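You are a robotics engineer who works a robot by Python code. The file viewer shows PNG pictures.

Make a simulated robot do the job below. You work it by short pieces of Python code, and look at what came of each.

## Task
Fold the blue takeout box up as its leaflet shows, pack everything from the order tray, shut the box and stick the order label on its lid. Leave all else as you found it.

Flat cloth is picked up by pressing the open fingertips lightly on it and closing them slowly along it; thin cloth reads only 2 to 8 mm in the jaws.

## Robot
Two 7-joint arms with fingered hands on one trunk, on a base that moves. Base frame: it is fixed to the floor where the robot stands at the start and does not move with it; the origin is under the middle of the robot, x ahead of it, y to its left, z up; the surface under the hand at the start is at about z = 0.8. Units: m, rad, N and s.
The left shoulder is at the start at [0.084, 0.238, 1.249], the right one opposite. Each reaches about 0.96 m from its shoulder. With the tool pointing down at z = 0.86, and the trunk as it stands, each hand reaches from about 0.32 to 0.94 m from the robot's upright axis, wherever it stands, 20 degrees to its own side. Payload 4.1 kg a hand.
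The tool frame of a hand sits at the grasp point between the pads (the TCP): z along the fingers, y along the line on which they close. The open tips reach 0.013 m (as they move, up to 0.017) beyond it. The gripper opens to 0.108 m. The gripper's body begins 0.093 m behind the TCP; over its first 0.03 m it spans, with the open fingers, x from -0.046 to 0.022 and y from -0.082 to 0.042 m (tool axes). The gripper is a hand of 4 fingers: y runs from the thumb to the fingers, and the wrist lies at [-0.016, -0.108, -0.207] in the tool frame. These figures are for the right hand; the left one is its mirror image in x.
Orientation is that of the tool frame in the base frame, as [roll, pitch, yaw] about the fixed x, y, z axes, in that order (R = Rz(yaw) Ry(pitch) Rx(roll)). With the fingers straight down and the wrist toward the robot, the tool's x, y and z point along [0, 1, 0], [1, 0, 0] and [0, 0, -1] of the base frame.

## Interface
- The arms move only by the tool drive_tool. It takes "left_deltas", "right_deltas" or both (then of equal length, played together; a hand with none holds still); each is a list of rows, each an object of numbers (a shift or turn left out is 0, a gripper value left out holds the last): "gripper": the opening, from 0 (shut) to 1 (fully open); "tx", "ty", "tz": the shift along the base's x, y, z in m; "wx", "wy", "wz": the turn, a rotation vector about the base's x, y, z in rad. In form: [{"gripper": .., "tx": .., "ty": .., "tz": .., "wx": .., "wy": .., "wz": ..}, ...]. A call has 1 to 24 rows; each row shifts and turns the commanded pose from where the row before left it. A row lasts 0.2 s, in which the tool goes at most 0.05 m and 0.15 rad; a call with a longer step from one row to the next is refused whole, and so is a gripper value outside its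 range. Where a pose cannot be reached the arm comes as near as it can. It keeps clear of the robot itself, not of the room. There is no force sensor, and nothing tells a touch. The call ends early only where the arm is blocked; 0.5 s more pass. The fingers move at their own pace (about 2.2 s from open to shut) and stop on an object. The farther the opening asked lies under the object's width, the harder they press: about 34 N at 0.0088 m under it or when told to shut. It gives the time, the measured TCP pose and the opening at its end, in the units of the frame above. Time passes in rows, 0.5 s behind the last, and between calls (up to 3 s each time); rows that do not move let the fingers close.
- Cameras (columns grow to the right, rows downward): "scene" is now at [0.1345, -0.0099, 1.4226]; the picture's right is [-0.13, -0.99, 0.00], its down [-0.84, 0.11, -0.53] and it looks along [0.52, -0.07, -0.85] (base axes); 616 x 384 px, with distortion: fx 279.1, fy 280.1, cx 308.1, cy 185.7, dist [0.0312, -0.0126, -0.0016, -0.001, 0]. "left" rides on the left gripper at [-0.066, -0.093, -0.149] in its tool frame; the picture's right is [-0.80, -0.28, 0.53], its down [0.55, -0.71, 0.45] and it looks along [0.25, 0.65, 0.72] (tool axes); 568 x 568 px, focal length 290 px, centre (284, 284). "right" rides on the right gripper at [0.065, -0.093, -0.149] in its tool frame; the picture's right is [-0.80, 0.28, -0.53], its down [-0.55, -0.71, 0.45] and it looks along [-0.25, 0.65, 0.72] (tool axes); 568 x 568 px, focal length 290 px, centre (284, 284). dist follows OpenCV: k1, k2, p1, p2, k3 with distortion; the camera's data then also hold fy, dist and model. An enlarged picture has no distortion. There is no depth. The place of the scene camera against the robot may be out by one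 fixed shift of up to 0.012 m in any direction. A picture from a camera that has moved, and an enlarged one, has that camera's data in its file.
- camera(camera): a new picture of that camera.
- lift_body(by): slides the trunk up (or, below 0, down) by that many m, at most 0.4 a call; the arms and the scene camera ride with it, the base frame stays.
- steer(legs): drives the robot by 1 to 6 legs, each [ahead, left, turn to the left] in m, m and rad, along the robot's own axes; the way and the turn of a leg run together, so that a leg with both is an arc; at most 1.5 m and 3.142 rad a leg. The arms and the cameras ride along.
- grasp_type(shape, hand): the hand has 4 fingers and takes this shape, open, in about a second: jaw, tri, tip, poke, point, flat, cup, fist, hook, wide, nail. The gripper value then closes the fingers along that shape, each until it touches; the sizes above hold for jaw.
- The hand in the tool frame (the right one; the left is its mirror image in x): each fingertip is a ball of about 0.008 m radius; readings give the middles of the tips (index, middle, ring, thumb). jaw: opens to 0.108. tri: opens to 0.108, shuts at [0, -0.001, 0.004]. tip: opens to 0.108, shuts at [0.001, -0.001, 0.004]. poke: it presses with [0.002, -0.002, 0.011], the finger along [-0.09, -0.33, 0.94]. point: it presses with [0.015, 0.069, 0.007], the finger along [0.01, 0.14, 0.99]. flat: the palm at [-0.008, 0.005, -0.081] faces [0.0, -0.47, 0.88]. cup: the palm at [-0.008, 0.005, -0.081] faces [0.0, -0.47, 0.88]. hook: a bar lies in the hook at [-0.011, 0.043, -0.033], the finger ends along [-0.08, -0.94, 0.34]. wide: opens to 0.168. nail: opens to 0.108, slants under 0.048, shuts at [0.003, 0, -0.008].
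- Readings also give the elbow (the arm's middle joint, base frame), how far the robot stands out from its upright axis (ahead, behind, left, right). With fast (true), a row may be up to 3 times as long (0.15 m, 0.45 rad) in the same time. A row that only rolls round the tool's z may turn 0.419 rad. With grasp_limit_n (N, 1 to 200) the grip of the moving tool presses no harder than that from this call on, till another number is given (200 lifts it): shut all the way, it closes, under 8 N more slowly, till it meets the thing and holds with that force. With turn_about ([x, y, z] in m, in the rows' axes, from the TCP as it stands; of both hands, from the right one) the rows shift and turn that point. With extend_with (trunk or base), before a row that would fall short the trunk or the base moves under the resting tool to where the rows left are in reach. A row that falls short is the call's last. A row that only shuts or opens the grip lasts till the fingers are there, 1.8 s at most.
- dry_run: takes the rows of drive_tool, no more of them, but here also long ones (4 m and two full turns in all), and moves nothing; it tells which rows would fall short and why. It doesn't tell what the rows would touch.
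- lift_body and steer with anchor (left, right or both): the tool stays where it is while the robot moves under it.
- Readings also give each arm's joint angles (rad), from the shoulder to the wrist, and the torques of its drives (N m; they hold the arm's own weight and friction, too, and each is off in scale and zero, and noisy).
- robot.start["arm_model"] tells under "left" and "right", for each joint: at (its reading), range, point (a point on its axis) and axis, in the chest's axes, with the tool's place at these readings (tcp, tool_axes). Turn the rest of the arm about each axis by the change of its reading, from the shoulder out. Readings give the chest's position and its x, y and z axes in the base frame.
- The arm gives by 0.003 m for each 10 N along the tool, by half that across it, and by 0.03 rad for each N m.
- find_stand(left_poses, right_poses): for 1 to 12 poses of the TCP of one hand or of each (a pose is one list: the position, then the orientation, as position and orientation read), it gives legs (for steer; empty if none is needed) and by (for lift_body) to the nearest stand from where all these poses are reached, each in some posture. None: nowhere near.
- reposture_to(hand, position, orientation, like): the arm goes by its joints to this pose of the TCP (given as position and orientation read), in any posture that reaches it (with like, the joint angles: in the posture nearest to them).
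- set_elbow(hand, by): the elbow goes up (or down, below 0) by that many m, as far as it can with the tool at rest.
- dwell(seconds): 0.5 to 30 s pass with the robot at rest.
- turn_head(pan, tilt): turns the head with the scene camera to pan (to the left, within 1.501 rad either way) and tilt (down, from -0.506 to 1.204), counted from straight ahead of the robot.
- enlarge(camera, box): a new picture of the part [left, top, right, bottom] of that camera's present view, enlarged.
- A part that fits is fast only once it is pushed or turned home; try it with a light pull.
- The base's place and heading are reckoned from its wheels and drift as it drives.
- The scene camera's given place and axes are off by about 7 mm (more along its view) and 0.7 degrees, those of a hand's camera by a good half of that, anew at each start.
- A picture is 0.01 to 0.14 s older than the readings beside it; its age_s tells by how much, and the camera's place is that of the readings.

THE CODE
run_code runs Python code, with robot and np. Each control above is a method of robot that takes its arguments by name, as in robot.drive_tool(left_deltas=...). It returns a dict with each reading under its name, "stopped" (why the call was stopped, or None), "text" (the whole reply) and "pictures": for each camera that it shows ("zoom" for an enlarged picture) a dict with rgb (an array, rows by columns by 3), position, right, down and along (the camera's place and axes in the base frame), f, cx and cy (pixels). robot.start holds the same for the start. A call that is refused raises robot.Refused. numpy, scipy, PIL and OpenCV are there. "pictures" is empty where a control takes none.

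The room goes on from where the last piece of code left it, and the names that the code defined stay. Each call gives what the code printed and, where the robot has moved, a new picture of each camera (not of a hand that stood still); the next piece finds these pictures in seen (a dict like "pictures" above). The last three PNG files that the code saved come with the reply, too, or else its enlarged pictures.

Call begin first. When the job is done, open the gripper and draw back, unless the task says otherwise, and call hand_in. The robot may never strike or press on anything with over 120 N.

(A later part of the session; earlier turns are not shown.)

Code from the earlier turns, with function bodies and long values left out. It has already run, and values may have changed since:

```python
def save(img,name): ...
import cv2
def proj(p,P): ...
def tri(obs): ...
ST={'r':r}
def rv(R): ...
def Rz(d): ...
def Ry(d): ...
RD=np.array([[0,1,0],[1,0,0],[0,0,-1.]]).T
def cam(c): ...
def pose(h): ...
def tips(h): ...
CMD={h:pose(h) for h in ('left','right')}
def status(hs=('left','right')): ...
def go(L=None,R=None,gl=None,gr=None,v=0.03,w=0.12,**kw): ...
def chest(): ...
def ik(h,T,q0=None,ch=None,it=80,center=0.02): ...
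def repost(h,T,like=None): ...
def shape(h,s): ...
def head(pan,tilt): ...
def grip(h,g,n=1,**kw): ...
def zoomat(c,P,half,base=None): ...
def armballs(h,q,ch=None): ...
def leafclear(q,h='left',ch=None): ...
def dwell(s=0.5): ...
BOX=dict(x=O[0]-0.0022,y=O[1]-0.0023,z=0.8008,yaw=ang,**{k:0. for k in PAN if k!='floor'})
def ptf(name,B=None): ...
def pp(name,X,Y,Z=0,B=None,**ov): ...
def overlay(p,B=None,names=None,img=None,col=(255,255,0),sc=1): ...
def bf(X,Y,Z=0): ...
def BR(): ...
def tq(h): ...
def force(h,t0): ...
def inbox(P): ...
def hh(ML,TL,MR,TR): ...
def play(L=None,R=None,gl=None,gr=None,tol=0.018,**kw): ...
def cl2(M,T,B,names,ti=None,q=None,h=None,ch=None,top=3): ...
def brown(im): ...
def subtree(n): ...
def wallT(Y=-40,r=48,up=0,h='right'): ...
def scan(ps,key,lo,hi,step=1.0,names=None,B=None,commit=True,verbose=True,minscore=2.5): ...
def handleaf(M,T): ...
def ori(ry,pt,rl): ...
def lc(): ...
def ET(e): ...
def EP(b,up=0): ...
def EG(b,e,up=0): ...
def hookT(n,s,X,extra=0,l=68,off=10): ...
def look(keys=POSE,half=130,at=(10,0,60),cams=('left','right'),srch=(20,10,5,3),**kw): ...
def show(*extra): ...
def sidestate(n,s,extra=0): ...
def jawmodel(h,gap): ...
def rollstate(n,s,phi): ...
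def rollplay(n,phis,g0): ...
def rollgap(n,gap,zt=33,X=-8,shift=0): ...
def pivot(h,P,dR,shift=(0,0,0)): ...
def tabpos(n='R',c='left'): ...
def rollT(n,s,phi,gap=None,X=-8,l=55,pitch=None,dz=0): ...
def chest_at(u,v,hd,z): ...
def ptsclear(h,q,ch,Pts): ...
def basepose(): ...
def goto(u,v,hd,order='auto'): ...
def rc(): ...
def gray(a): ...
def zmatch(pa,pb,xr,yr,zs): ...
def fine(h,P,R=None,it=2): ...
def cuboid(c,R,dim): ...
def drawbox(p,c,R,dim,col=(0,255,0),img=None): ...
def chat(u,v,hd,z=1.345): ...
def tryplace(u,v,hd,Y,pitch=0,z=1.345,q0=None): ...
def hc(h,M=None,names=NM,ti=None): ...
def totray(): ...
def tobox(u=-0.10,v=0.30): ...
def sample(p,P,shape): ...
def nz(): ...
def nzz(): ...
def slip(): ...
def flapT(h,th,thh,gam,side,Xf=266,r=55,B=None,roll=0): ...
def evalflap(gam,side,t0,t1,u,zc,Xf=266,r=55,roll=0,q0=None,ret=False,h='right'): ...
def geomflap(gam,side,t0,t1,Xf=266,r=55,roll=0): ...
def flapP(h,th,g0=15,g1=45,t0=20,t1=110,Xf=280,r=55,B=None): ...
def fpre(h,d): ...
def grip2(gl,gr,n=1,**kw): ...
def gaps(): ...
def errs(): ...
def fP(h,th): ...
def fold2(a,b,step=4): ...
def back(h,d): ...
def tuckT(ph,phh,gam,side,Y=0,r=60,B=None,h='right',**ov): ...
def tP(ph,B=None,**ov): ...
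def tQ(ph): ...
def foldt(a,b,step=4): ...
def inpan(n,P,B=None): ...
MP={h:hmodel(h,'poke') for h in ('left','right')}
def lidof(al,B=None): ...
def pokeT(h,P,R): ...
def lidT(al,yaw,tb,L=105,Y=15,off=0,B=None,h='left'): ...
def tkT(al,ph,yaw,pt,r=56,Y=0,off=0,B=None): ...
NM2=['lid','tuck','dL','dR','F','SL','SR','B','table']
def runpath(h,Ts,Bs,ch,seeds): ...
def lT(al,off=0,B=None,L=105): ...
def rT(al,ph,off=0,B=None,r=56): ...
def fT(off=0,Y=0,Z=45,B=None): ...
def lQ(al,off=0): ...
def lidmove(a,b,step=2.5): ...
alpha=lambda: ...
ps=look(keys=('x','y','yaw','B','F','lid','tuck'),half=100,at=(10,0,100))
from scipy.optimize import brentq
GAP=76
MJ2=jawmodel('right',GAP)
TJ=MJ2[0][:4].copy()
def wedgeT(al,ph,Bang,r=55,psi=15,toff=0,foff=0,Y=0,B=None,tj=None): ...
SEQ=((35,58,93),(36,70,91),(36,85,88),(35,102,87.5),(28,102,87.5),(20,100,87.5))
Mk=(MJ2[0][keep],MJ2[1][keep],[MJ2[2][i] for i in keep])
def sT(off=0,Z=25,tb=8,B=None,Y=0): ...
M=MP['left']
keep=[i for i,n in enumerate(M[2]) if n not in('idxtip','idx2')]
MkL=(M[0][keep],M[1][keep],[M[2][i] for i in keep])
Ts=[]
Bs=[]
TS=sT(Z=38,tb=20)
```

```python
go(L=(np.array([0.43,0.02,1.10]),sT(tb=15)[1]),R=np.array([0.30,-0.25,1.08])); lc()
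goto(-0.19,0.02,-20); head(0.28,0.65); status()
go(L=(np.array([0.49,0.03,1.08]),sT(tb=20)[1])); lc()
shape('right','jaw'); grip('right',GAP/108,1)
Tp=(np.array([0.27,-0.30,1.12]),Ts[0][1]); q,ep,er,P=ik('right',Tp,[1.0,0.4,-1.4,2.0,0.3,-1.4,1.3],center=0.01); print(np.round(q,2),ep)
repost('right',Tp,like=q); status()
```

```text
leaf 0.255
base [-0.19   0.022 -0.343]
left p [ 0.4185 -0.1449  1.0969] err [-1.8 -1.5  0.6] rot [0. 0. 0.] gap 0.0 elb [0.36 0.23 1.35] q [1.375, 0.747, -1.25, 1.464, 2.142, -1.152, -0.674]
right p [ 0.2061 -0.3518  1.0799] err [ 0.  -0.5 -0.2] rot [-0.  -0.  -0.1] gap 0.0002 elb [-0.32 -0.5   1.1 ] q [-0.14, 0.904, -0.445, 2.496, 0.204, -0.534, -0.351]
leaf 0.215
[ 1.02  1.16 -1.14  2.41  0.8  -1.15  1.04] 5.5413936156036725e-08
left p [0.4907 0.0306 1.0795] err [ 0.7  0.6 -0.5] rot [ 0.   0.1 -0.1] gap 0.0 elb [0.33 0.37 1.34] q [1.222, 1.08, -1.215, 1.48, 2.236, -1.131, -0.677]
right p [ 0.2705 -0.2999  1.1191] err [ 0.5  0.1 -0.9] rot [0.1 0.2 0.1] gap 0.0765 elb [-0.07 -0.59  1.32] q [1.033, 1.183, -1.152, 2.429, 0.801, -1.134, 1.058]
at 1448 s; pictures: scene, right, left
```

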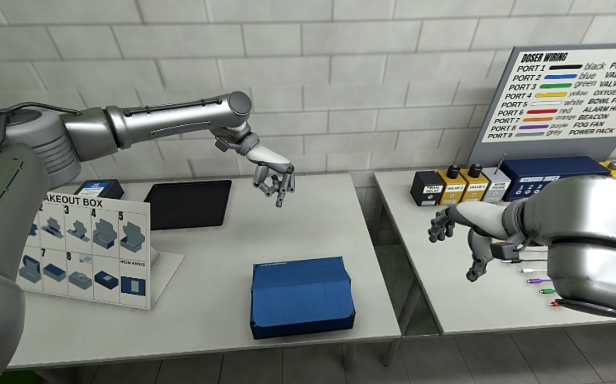

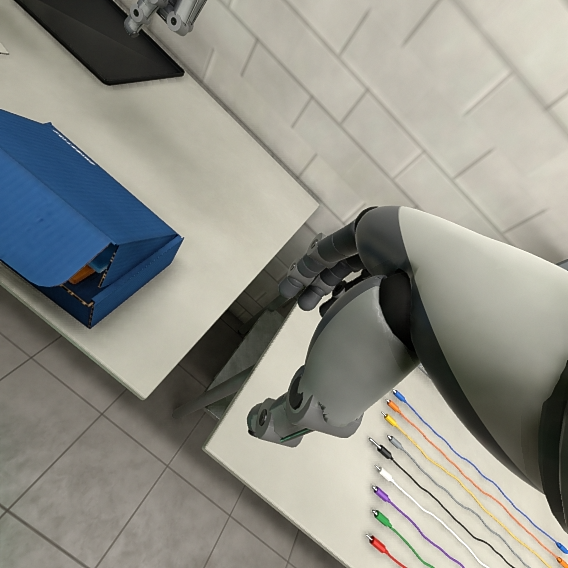

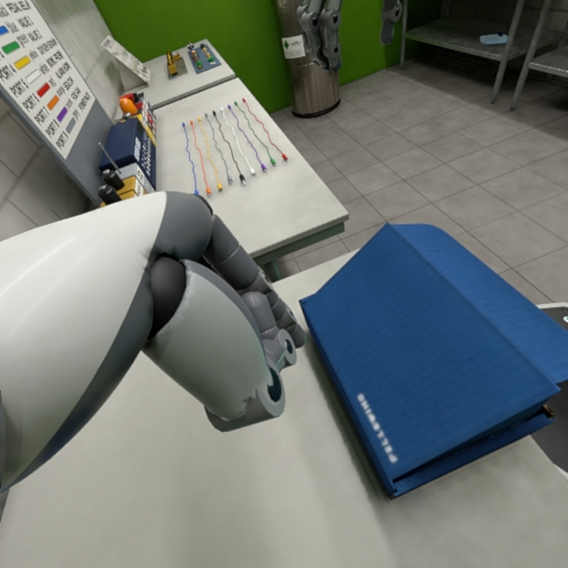

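```python
go(R=np.array([0.30,-0.14,1.08]))
ps=look(keys=('x','y','yaw','B','lid','tuck'),half=100,at=(10,0,100)); print(alpha())
ft=np.array(ST['r']['right_fingertips']); print(np.round(ft*1000,1)); TJ=ft.copy()
T0,p,B=wedgeT(alpha(),BOX['tuck'],BOX['B'],psi=10,toff=4,foff=4)
go(R=(T0[0]+[0,0,0.04],T0[1]),L=(sT(15,38,20)[0]+[0,0,0.09],sT(15,38,20)[1])); lc()
ps=look(keys=('x','y','yaw','B','lid','tuck'),half=100,at=(10,0,100)); print(alpha())
go(L=sT(12,38,20),v=0.015); print(fine('left',sT(12,38,20)[0]),hc('left',MP['left'],NM2)); lc()
ps=look(keys=('x','y','yaw','B','lid','tuck'),half=100,at=(10,0,100)); print(alpha())
save(overlay(ps[1],BOX),'zl.png'); save(overlay(ps[2],BOX),'zr.png'); save(overlay(ps[0],BOX),'zs.png')
```

```text
fit n=832 inl=0.87 x=0.376 y=-0.01396 yaw=1.555 B=90.38 lid=56.74 tuck=53.77
32.9
[[  8.3  46.6   3.8]
 [-10.   45.3   4. ]
 [-26.   46.    0. ]
 [ -5.6 -46.7   3.7]]
leaf 0.154
fit n=546 inl=0.80 x=0.375 y=-0.01415 yaw=1.594 B=90 lid=56.86 tuck=55.17
33.1
[ 0.1 -0.4 -1.1] [(12, 'idxtip', 'B'), (22, 'th2', 'lid'), (30, 'idxtip', 'table')]
leaf 0.144
fit n=505 inl=0.84 x=0.3757 y=-0.01396 yaw=1.583 B=90.4 lid=56.62 tuck=56.16
33.0
at 1456 s; pictures: scene, right, left, zl.png, zr.png, zs.png
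```

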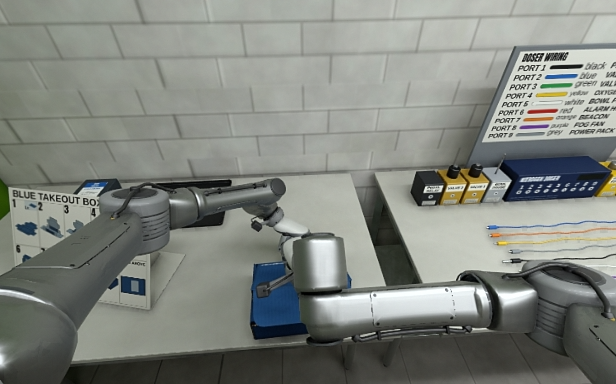

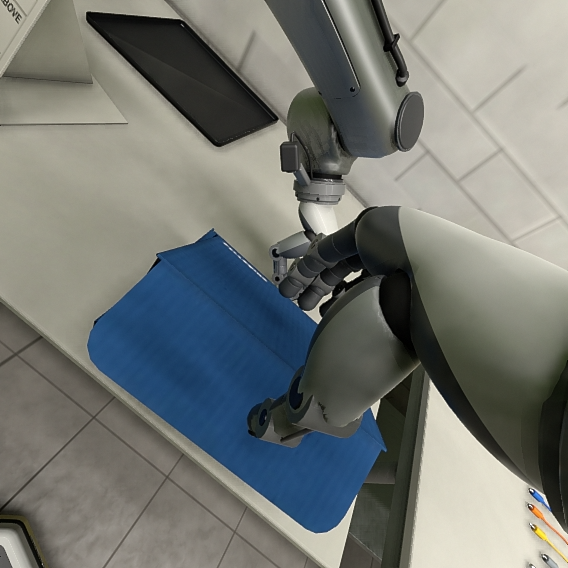

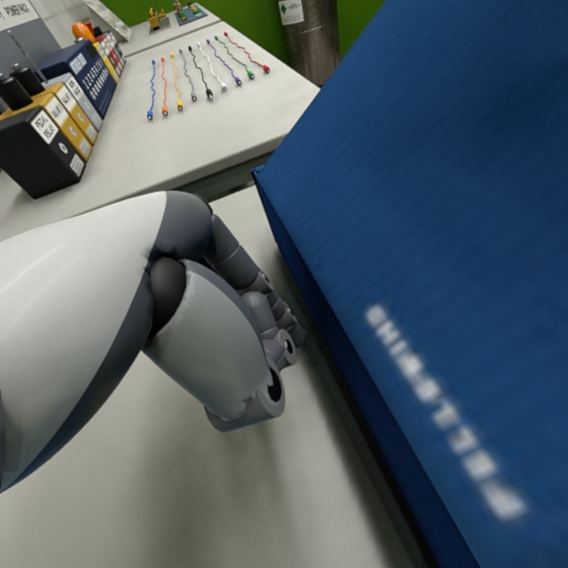

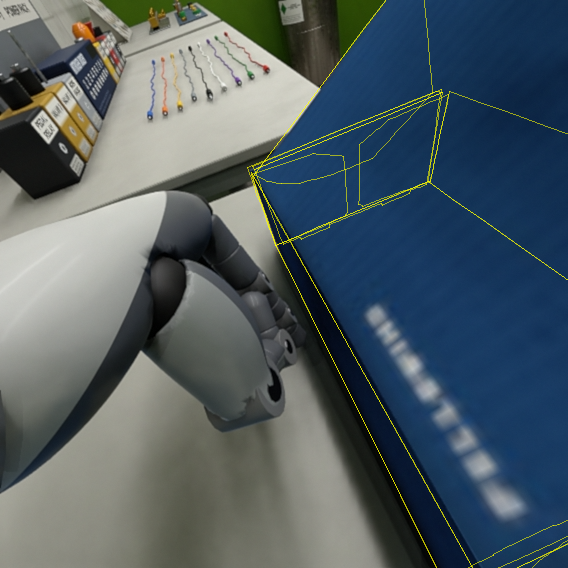

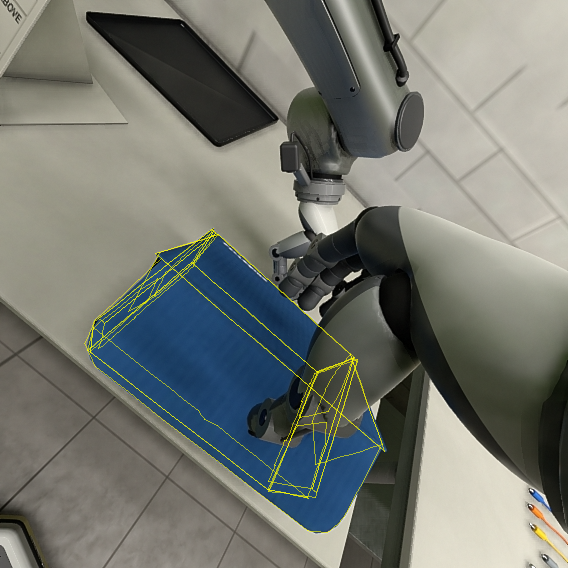

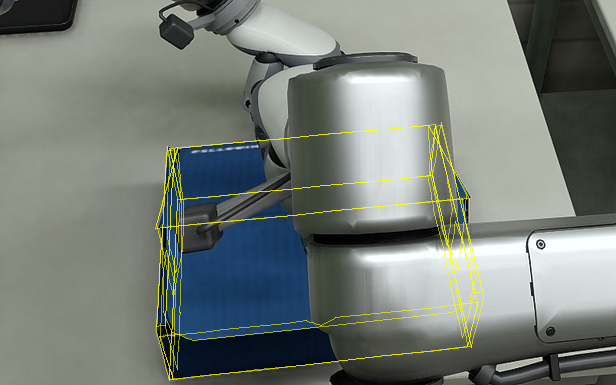

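```python
go(L=sT(2,38,20),v=0.005); print(fine('left',sT(2,38,20)[0]))
BF=dict(BOX)
def wQ(al,ph,toff=0,foff=0,r=55): return wedgeT(al,ph,np.interp(ph,[56,85],[90.4,87.5]),r=r,psi=10,toff=toff,foff=foff,B=BF,Y=-3)[0]
T=wQ(33,56,6,6); go(R=T,v=0.012); print(fine('right',T[0])); dR_=CMD['right'][0]-T[0]
def wmove(a,b,n,**kw):
    S=np.linspace(a,b,n+1)[1:]; Ts=[wQ(*s,**kw) for s in S]
    play(R=[(t[0],t[1]) for t in Ts]); BOX['tuck']=b[1]; BOX['B']=float(np.interp(b[1],[56,85],[90.4,87.5])); BOX['lid']=180-b[0]-BOX['B']; print(b,errs(),np.round(np.array(ST['r']['right_fingertips'])[[0,3]]*1000,1).tolist())
wmove((33,56,6,6),(33,56,0,2),2); wmove((33,56,0,2),(33,80,0,2),10)
ps=look(keys=('x','y','yaw','B','lid','tuck'),half=100,at=(10,0,100)); print(alpha(),np.round(inpan('tuck',tips('right')[3]),1),np.round(inpan('lid',tips('right')[0]),1))
save(overlay(ps[1],BOX),'zl.png'); save(overlay(ps[2],BOX),'zr.png'); save(overlay(ps[0],BOX),'zs.png')
```

```text
[-0.1  1.6  0.1]
[ 0.5 -0.7 -0.3]
(33, 56, 0, 2) [[0.2, 0.9, 0.3], [1.9, 0.0, -0.9]] [[8.3, 46.6, 3.8], [-5.6, -46.7, 3.7]]
(33, 80, 0, 2) [[0.2, 1.0, 0.5], [-0.5, 1.0, 0.2]] [[8.3, 46.6, 3.8], [-5.6, -46.7, 3.7]]
fit n=606 inl=0.79 x=0.3815 y=-0.01345 yaw=1.384 B=91.1 lid=58.35 tuck=74
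30.6 [378.4  -2.3  -9.2] [286.2  27.6 -16.3]
at 1463 s; pictures: scene, right, left, zl.png, zr.png, zs.png
```

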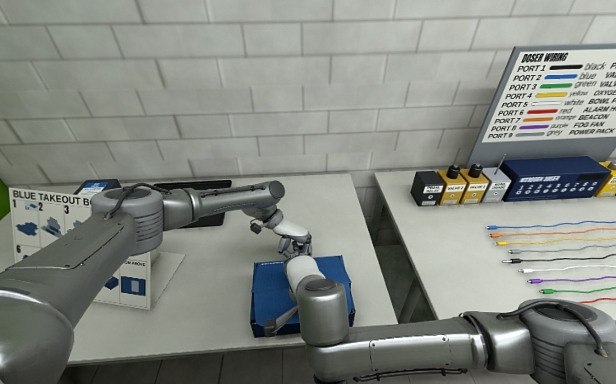

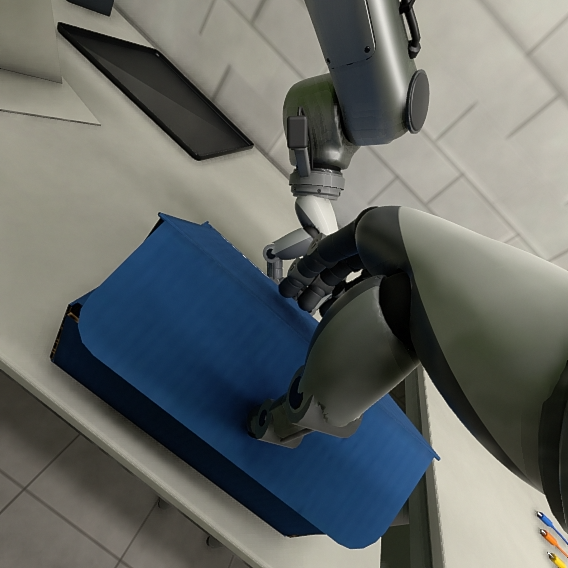

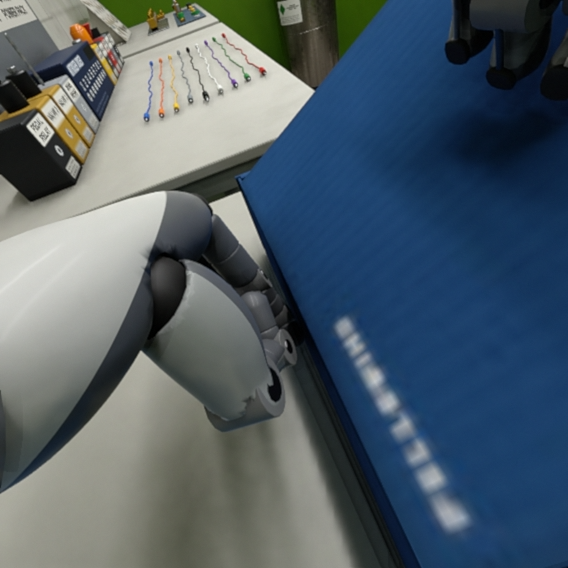

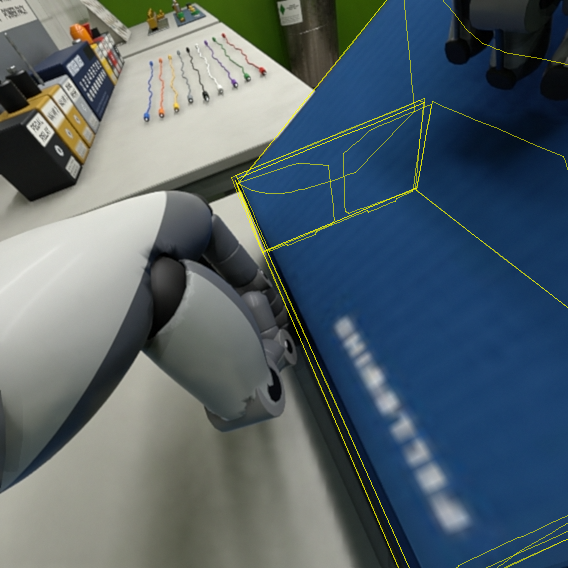

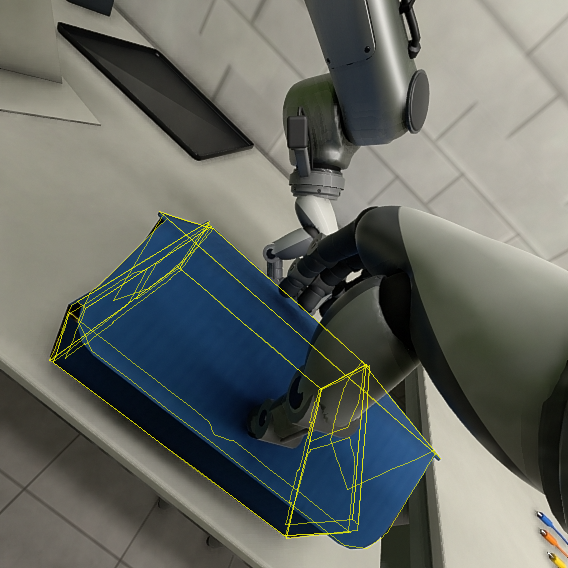

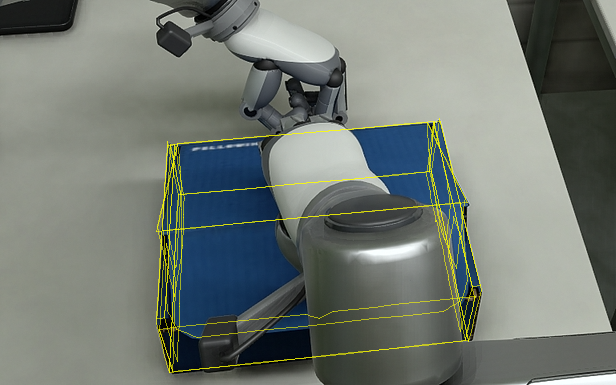

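```python
BF=dict(BOX); Bnow=BOX['B']
def wQ(al,ph,toff=0,foff=0,r=49,Ba=90.5): return wedgeT(al,ph,Ba,r=r,psi=10,toff=toff,foff=foff,B=BF,Y=-2.3)[0]
def wmove(a,b,n):
    S=np.linspace(a,b,n+1)[1:]; Ts=[wQ(*s) for s in S]
    play(R=Ts); BOX['tuck']=b[1]; BOX['lid']=180-b[0]-BOX['B']; print(b,errs(),np.round(np.array(ST['r']['right_fingertips'])[[0,3]]*1000,1).tolist())
def state():
    global ps
    ps=look(keys=('x','y','yaw','B','F','lid','tuck'),half=100,at=(10,0,100))
    print('alpha',alpha(),'thumb',np.round(inpan('tuck',tips('right')[3]),1),'idx',np.round(inpan('lid',tips('right')[0]),1),'tuck tip',np.round(inbox(pp('tuck',405.5,0,-0.8))),'F top',np.round(inbox(pp('F',-166.5,50,0.8))))
print(np.round((wQ(30.6,74,0,6.8,49.4,91.1)[0]-CMD['right'][0])*1000,1))
wmove((30.6,74,0,6.8,49.4,91.1),(32,100,0,2,47,90),12); state()
save(zoomat('right',bf(-85,90,90),70)['rgb'],'z.png'); save(overlay(ps[2],BOX),'zr.png'); save(overlay(ps[0],BOX),'zs.png')
```

```text
[-0.1  1.2  0.8]
(32, 100, 0, 2, 47, 90) [[0.4, 1.3, 0.7], [0.3, 0.6, 0.2]] [[8.3, 46.6, 3.8], [-5.3, -45.4, 2.1]]
fit n=651 inl=0.82 x=0.3821 y=-0.01371 yaw=1.362 B=91.12 F=87.28 lid=57.87 tuck=90.05
alpha 31.0 thumb [372.4  -0.9  -0.6] idx [261.8  28.3 -14.1] tuck tip [-96.  -0. 101.] F top [-88.  50.  82.]
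at 1467 s; pictures: scene, right, z.png, zr.png, zs.png
```

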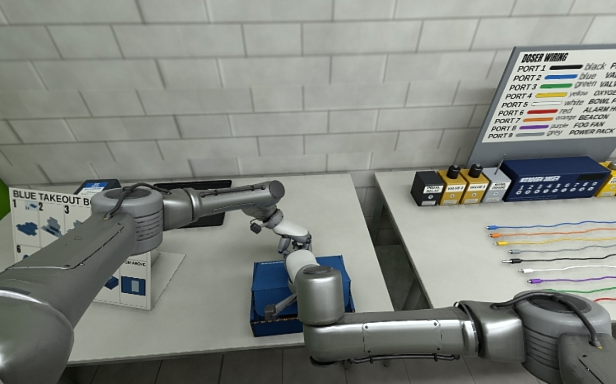

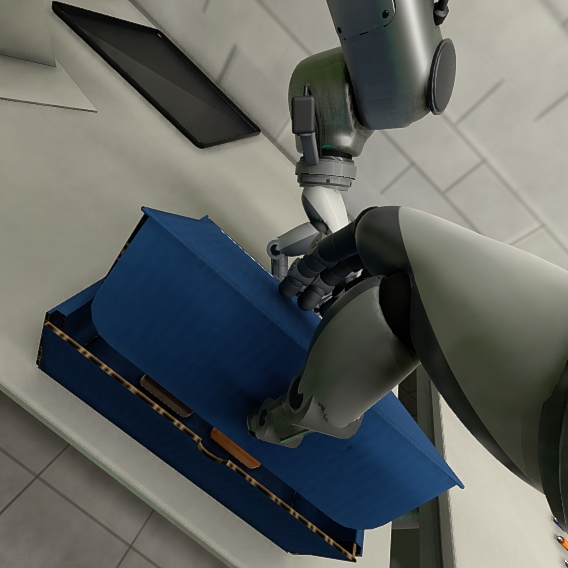

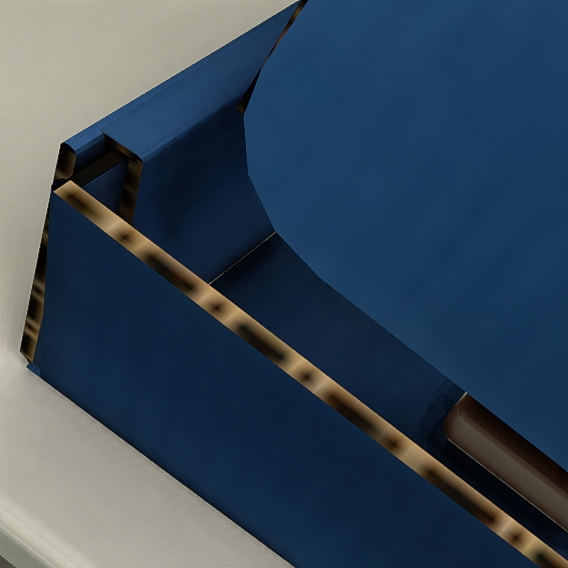

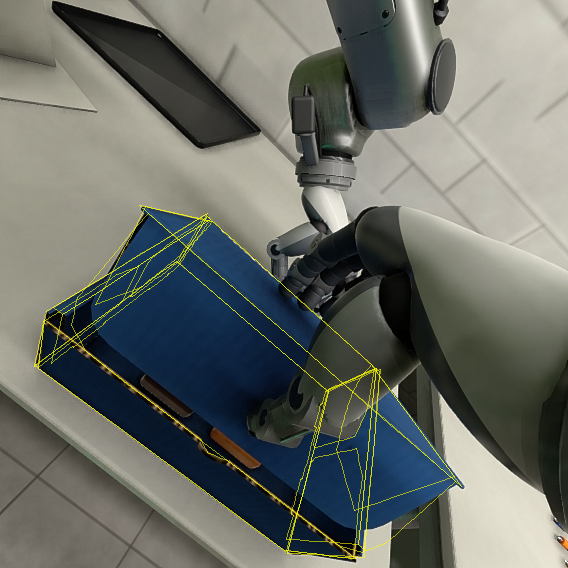

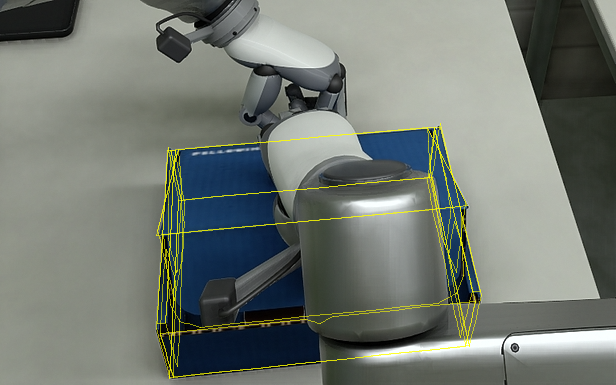

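```python
zt=zoomat('right',bf(-85,90,90),70)
def linedist(p,A,Bp,uvs):
    a,b=proj(p,np.array([A,Bp])); n=np.array([b[1]-a[1],a[0]-b[0]]); n/=np.linalg.norm(n); return np.round((np.array(uvs)-a)@n,1)
for ph in (96,99,102,105):
    A,Bq=pp('tuck',405.5,91,-0.8,tuck=ph),pp('tuck',405.5,0,-0.8,tuck=ph)
    print(ph,linedist(zt,A,Bq,[(318,277),(467,393),(567,470)]),linedist(ps[0],A,Bq,[(245,311),(300,307)]),np.round(inbox(Bq)),np.round(inpan('tuck',tips('right')[3],dict(BOX,tuck=ph)),1))
```

```text
96 [39.3 38.8 39.2] [6.  4.4] [-89.   0.  97.] [372.1  -0.9  -5.1]
99 [16.4 16.4 17.1] [2.4 0.9] [-86.  -0.  95.] [371.7  -0.9  -7.4]
102 [-6.7 -6.2 -5.2] [-1.4 -2.9] [-82.  -0.  94.] [371.3  -0.9  -9.6]
105 [-30.  -29.  -27.7] [-5.3 -6.8] [-78.  -0.  92.] [370.7  -0.9 -11.8]
at 1467 s; pictures: 2851_zoom.png
```

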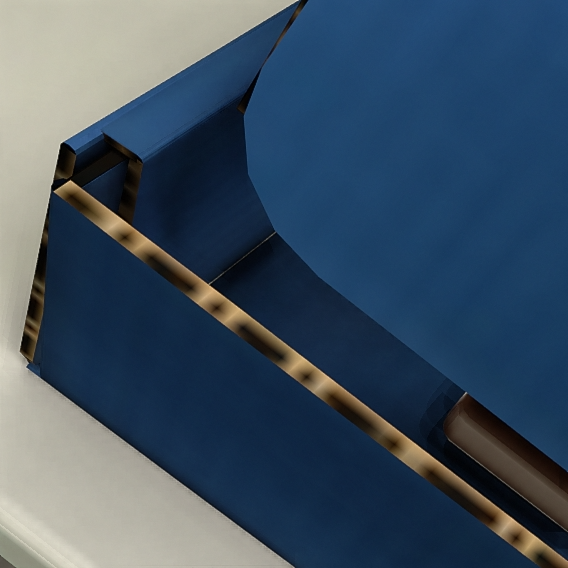

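```python
BOX['tuck']=101.3; BF=dict(BOX); TJ=np.array(ST['r']['right_fingertips'])
cur=(31,101.3,0,4.6,42.4,91.1); T=wQ(*cur); print(np.round((T[0]-CMD['right'][0])*1000,1),np.round(np.degrees(rv(T[1]@CMD['right'][1].T)),1))
wmove(cur,(30,103,0,0.5,42.4,91.1),3); wmove((30,103,0,0.5,42.4,91.1),(24.5,103,0,0,42.4,91.1),5); dwell()
ps=look(keys=('x','y','yaw','lid'),half=100,at=(10,0,100)); print(alpha())
zt=zoomat('right',bf(-85,80,85),70); save(zt['rgb'],'z.png'); save(overlay(ps[2],BOX),'zr.png')
```

```text
[ 0.  -0.9  0.4] [ 0. -0. -0.]
(30, 103, 0, 0.5, 42.4, 91.1) [[0.4, 1.3, 0.7], [0.1, 1.2, -0.3]] [[8.3, 46.6, 3.8], [-5.1, -45.9, 3.3]]
(24.5, 103, 0, 0, 42.4, 91.1) [[0.3, 1.0, 0.6], [-1.4, -0.5, 0.4]] [[9.3, 45.1, 3.8], [-4.8, -48.4, 2.3]]
fit n=670 inl=0.83 x=0.3806 y=-0.01354 yaw=1.375 lid=64.16
24.7
at 1470 s; pictures: scene, right, z.png, zr.png
```

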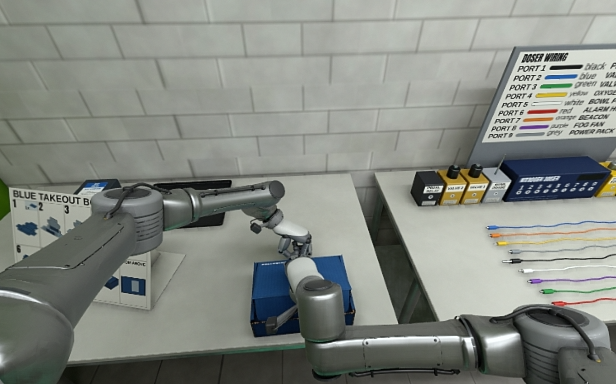

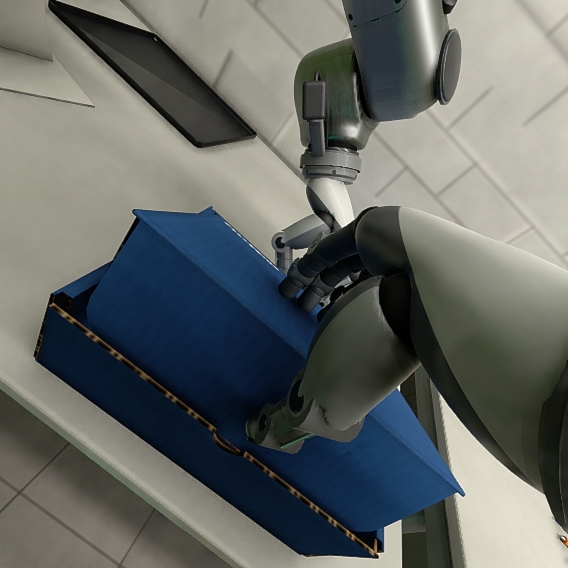

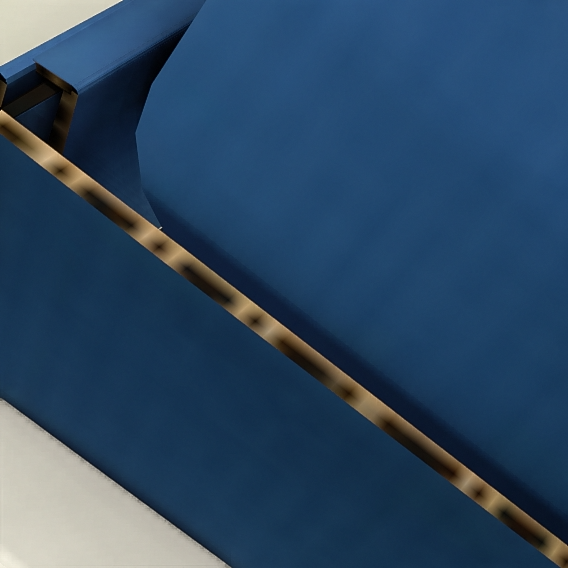

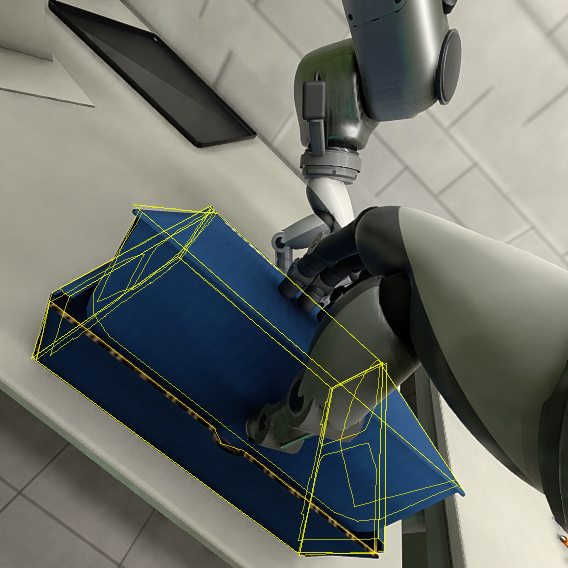

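```python
wmove((24.5,103,0,0,42.4,91.1),(20.5,101,0,0,42.4,91.1),4)
BOX['lid']=lidof(20.5); BL=dict(BOX); ip=inpan('lid',tips('right')[0]); print(np.round(ip,1))
pnow=wedgeT(20.5,101,91.1,r=42.4,psi=10,B=BF,Y=-2.3)[1]; print(pnow)
def fQ(al,p,Xf=None,Y=None,off=None,B=None):
    B=B or BL; R=Rz(B['yaw'])@Ry(-p)@Rz(10)@RD
    P=pp('lid',ip[0] if Xf is None else Xf,ip[1] if Y is None else Y,-9.5 if off is None else -off,dict(B,lid=lidof(al,B))); return (P-R@TJ[0],R)
print(np.round((fQ(20.5,pnow)[0]-CMD['right'][0])*1000,1))
S=np.linspace((20.5,pnow),(17,10),9)[1:]; play(R=[fQ(*s) for s in S]); print(errs())
S=np.linspace((17,10),(8,-5),8)[1:]; play(R=[fQ(*s) for s in S]); print(errs()); BOX['lid']=lidof(8); BOX['tuck']=92
ps=look(keys=('x','y','yaw','B','F','lid'),half=100,at=(10,0,80)); print(alpha())
save(overlay(ps[2],BOX),'zr.png'); save(ps[0]['rgb'],'zs.png')
```

```text
(20.5, 101, 0, 0, 42.4, 91.1) [[0.4, 0.9, 0.5], [0.0, 0.8, 0.2]] [[9.3, 45.1, 3.8], [-5.5, -47.5, 1.8]]
[259.   28.3  -9.2]
16.42855325530785
[-1.5  1.5 -0. ]
[[0.2, 1.2, 0.5], [0.9, 0.5, 2.0]]
[[0.2, 0.8, 0.3], [-1.1, 0.3, 0.9]]
fit n=568 inl=0.90 x=0.3799 y=-0.01344 yaw=1.389 B=90.96 F=87.43 lid=81.9
7.1
at 1476 s; pictures: scene, right, zr.png, zs.png
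```

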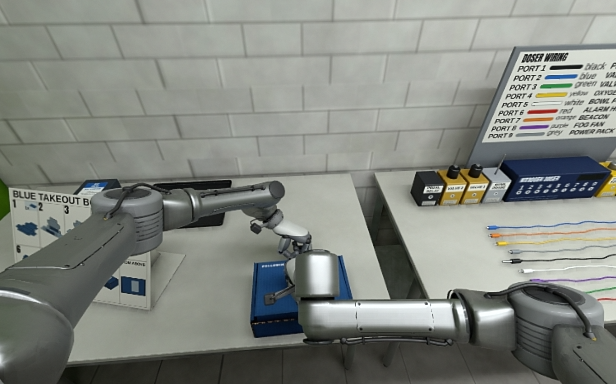

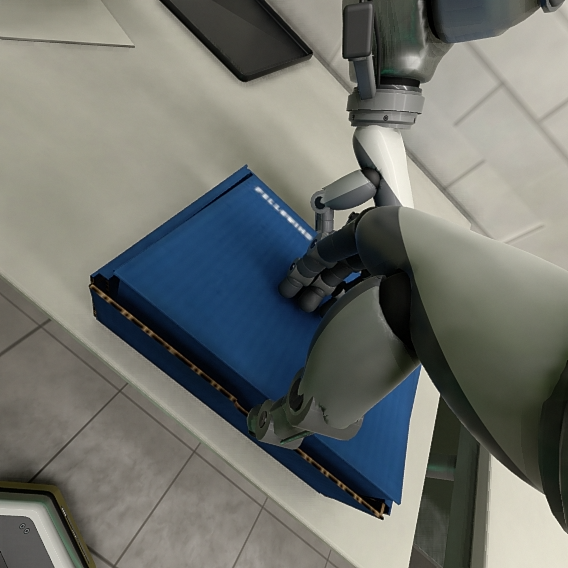

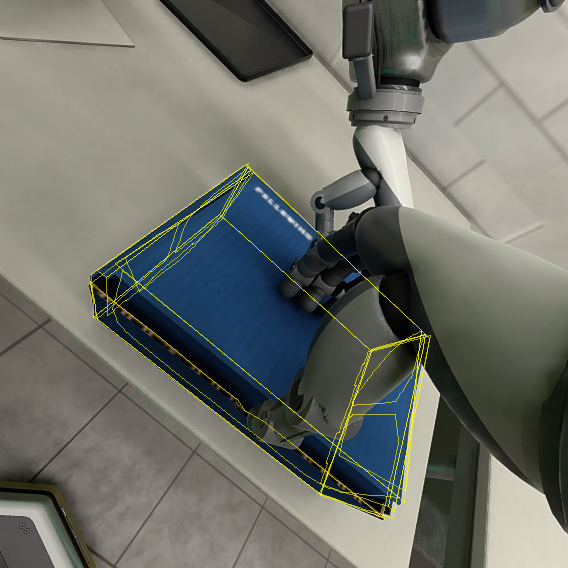

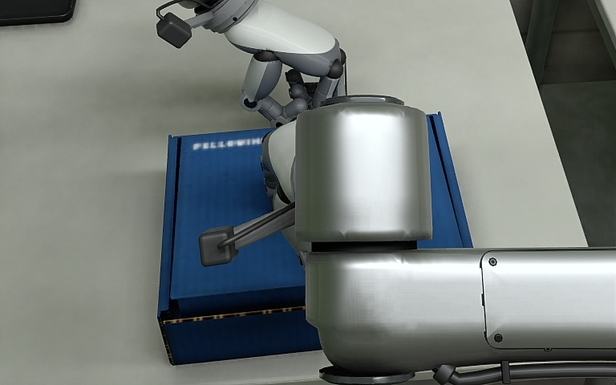

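```python
BL=dict(BOX); print(np.round(inpan('lid',tips('right')[0]),1),np.round(inbox(tips('right')[0]),1),np.round(inbox(tips('right')[3]),1))
go(R=CMD['right'][0]+[0,0,-0.008],v=0.003); t0=tq('right')
for i in range(9):
    go(R=CMD['right'][0]+[0,0,-0.001]); e=pose('right')[0]-CMD['right'][0]; F=force('right',t0)
    print(i,np.round(e*1000,1),np.round(F,1),np.round([inbox(t)[2] for t in tips('right')],1))
    if e[2]>0.0032: break
BOX['lid']=lidof(0); BOX['tuck']=86
ps=look(keys=('x','y','yaw','B','F','lid'),half=100,at=(10,0,80)); print(alpha())
save(zoomat('right',bf(-70,90,80),80)['rgb'],'z.png'); save(ps[0]['rgb'],'zs.png')
```

```text
[260.7  28.3 -11.2] [ -9.   28.3 104.8] [-96.   -0.4 113.3]
0 [ 0.2 -0.8  1.4] [-0.3 -2.1  1. ] [ 96.5  95.5  99.8 104.9]
1 [ 1.6  0.2 -0.5] [-0.7 -1.3  1.2] [ 93.6  92.6  96.9 102. ]
2 [-0.6  0.1  0.5] [-1.3 -2.2  1.5] [ 93.5  94.1  96.7 102.1]
3 [-1.1 -0.2  1.3] [-2.6 -2.6  1.6] [ 93.5  92.7  96.6 101.7]
4 [-0.7 -0.5  0.3] [-3.8 -3.5  1.2] [91.5 91.2 94.7 99.7]
5 [-0.8 -0.4  1. ] [-1.6 -1.9 -1.7] [91.2 90.9 94.4 99.4]
6 [0.3 1.3 2.5] [-2.7 -3.2 -3.3] [91.9 91.6 95.2 99.7]
7 [0.8 1.3 3.1] [-2.4 -2.2 -4. ] [91.6 91.3 94.9 99.2]
8 [0.4 1.3 4.1] [-2.  -1.4 -6.2] [91.7 91.4 95.  99.1]
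fit n=647 inl=0.88 x=0.3805 y=-0.01296 yaw=1.246 B=90.59 F=87.31 lid=87.49
1.9
at 1483 s; pictures: scene, right, z.png, zs.png
```

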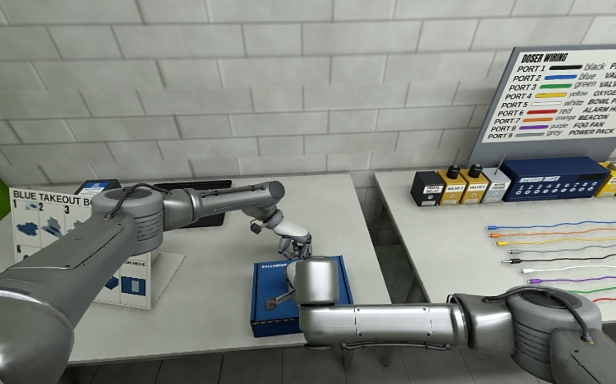

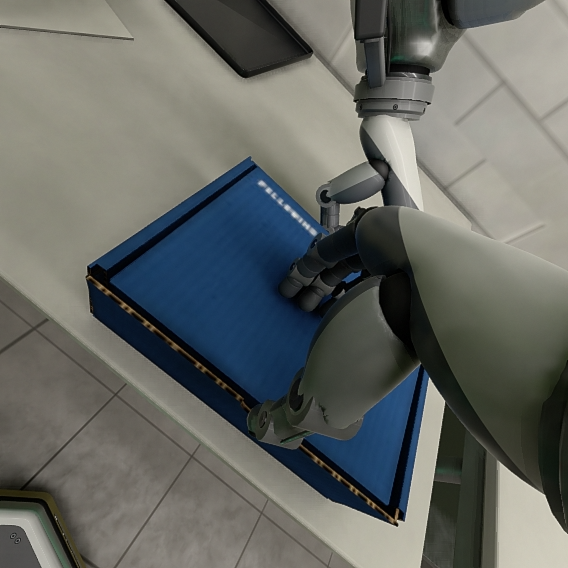

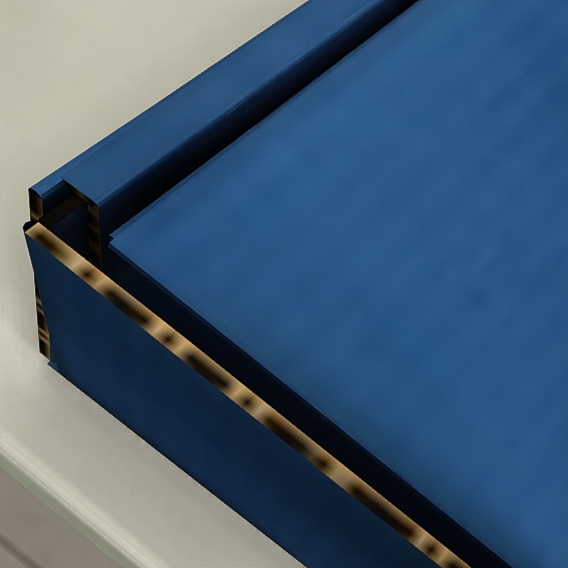

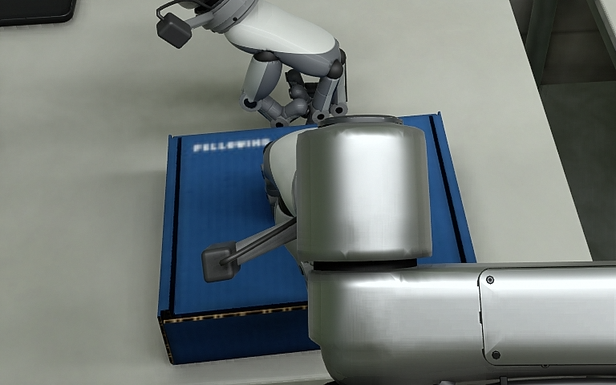

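```python
go(R=CMD['right'][0]+[0,0,0.012],v=0.003); go(R=CMD['right'][0]+[0,0,0.04],v=0.015); dwell(1)
save(zoomat('right',bf(-70,90,80),80)['rgb'],'z0.png')
go(L=CMD['left'][0]+[0.015,0,0],v=0.005); go(L=CMD['left'][0]+[0.0,0.02,0.12],v=0.02); lc()
go(R=np.array([0.30,-0.16,1.0])); dwell(2)
ps=look(keys=('x','y','yaw','B','F','lid'),half=90,at=(10,0,60)); print(alpha())
save(ps[0]['rgb'],'zs.png'); save(zoomat('right',bf(-30,-60,70),130)['rgb'],'z.png')
```

```text
leaf 0.153
fit n=874 inl=0.88 x=0.3799 y=-0.01377 yaw=1.349 B=90.53 F=87.7 lid=85.33
4.1
at 1493 s; pictures: scene, right, left, z0.png, zs.png, z.png
```

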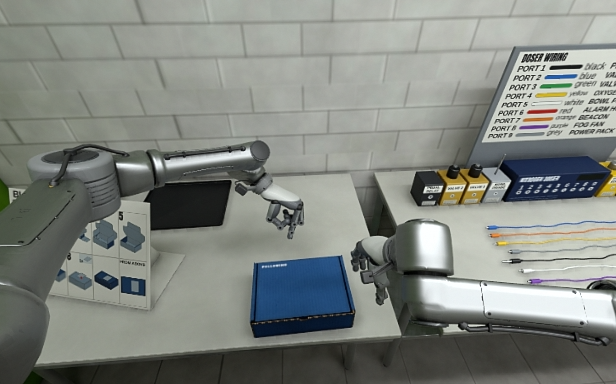

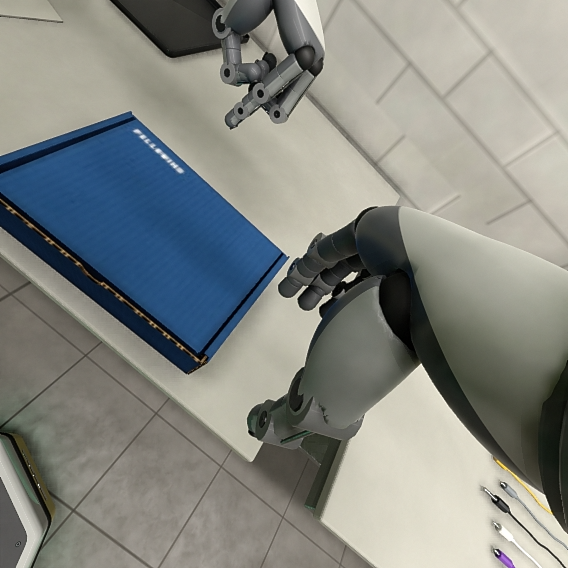

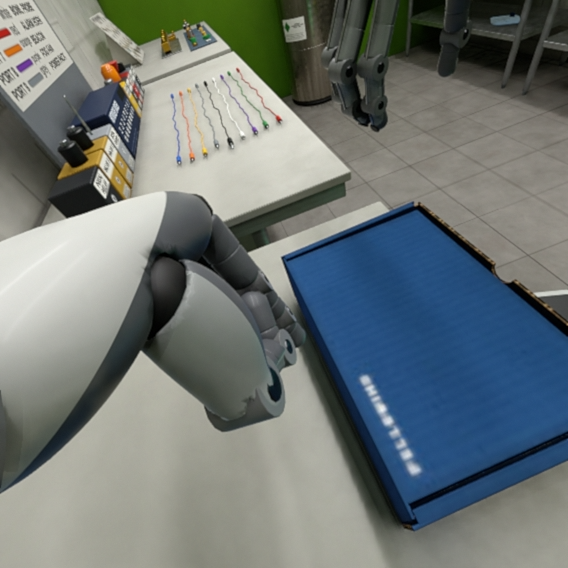

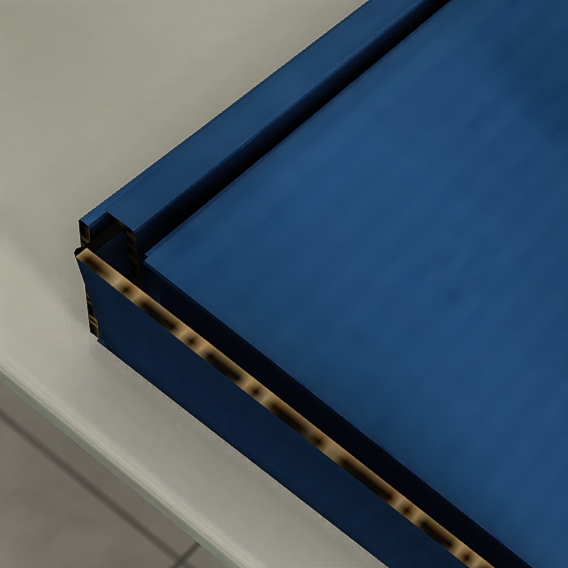

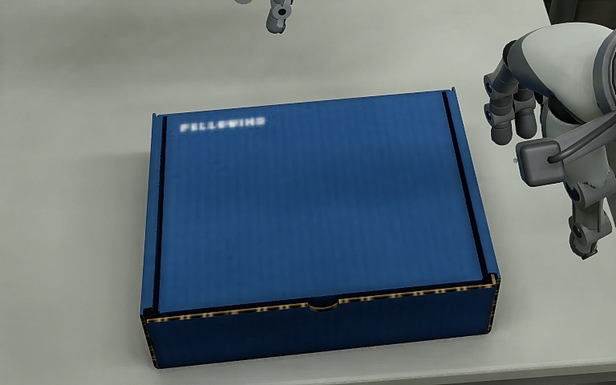

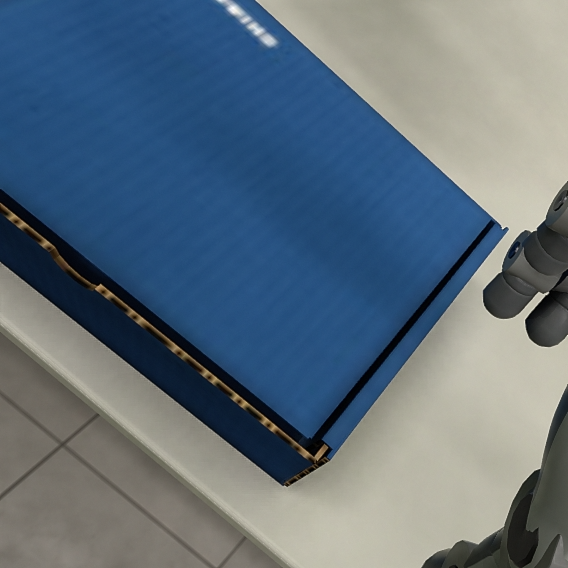

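```python
Zs={}
for nm,Y in (('R',-115),('L',115)):
    P=bf(-78,Y,82); ims=[]
    for c,hf in (('scene',16),('right',35),('left',35)):
        z=zoomat(c,P,hf); Zs[nm+c]=z; im=z['rgb'].copy()
        for Z,col in ((82,(255,255,0)),(88,(255,0,0))):
            uv=proj(z,bf(-78,Y*117/115,Z))[0]; cv2.circle(im,(int(uv[0]),int(uv[1])),3,col,1)
        ims.append(im[:385] if c=='scene' else im)
    H=568; ims=[np.pad(i,((0,H-i.shape[0]),(0,0),(0,0))) for i in ims]; save(np.hstack(ims),nm+'.png')
```

```text
at 1493 s; pictures: R.png, L.png
```

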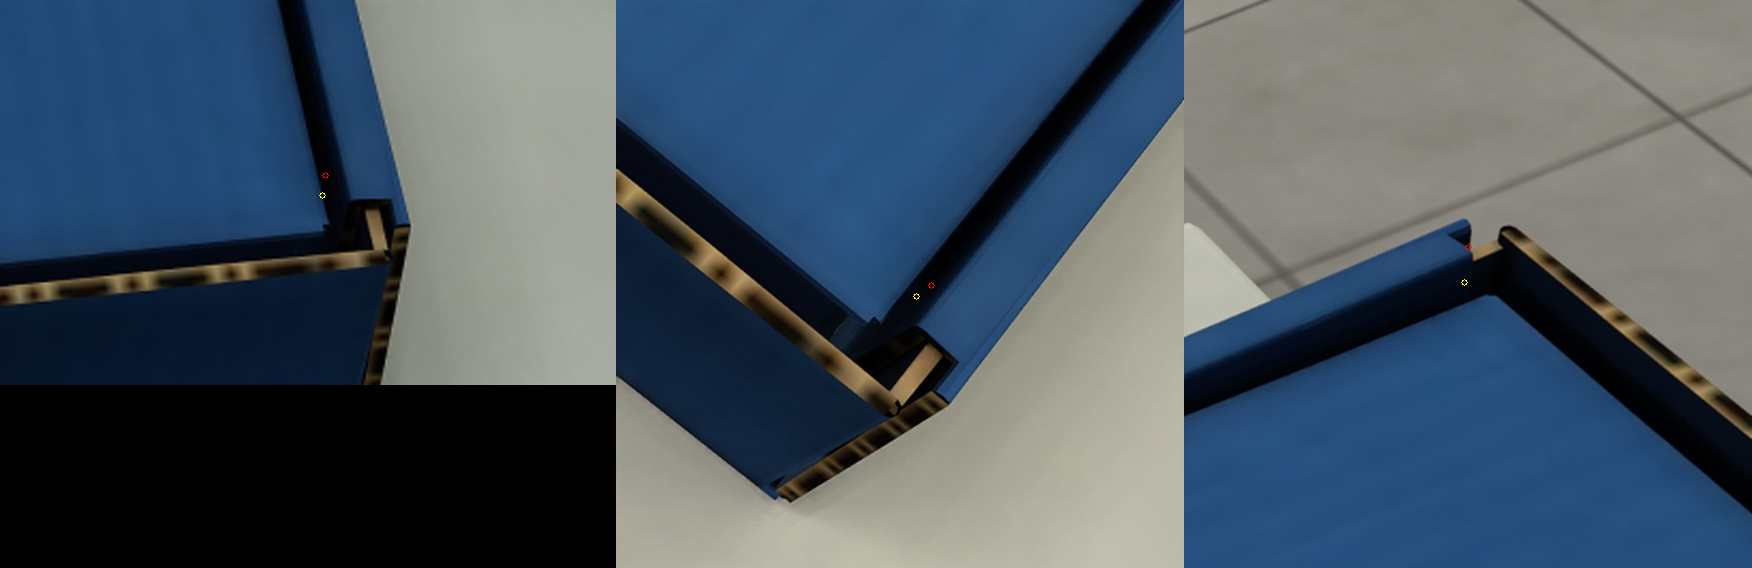

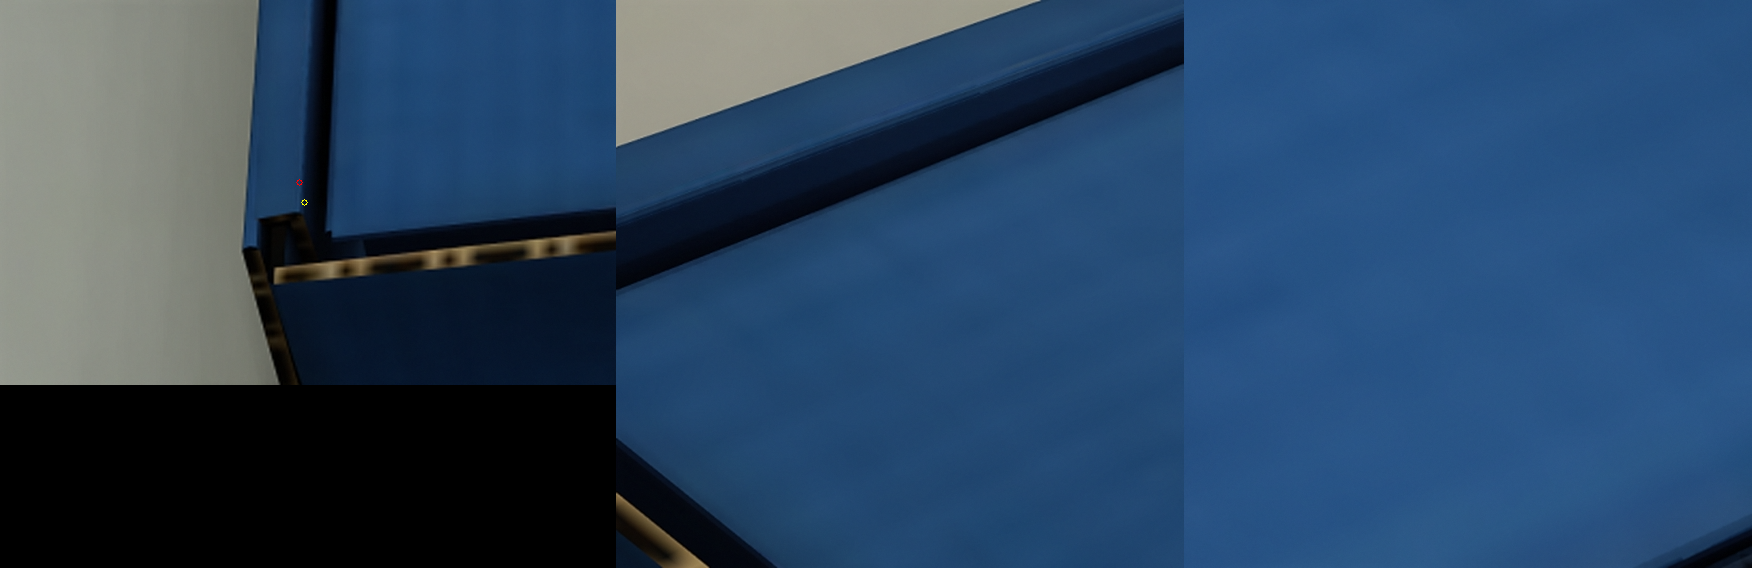

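```python
P=tri([(Zs['Rscene'],(328,229)),(Zs['Rright'],(877-616,320)),(Zs['Rleft'],(1492-1184,295))]); print(P, np.round(inbox(P[0] if isinstance(P,tuple) else P),1))
P=tri([(Zs['Rscene'],(388,258)),(Zs['Rright'],(895-616,407)),(Zs['Rleft'],(1508-1184,230))]); print(P, np.round(inbox(P[0] if isinstance(P,tuple) else P),1))
BOX['lid']=lidof(-1); BOX['tuck']=86
go(L=CMD['left'][0]+[0,0,0.12]); head(0.75,0.6); dwell()
s=cam('scene'); save(s['rgb'],'s.png')
```

```text
(array([ 0.3007, -0.1319,  0.8795]), [0.001145106156189335, 0.0008633655536242282, 0.0003363307777650539]) [ -81.9 -116.2   78.7]
(array([ 0.2937, -0.1397,  0.8827]), [0.0011572916377676173, 0.0008637584942205218, 0.0003401314114599666]) [ -89.2 -123.9   81.9]
at 1497 s; pictures: scene, left, s.png
```

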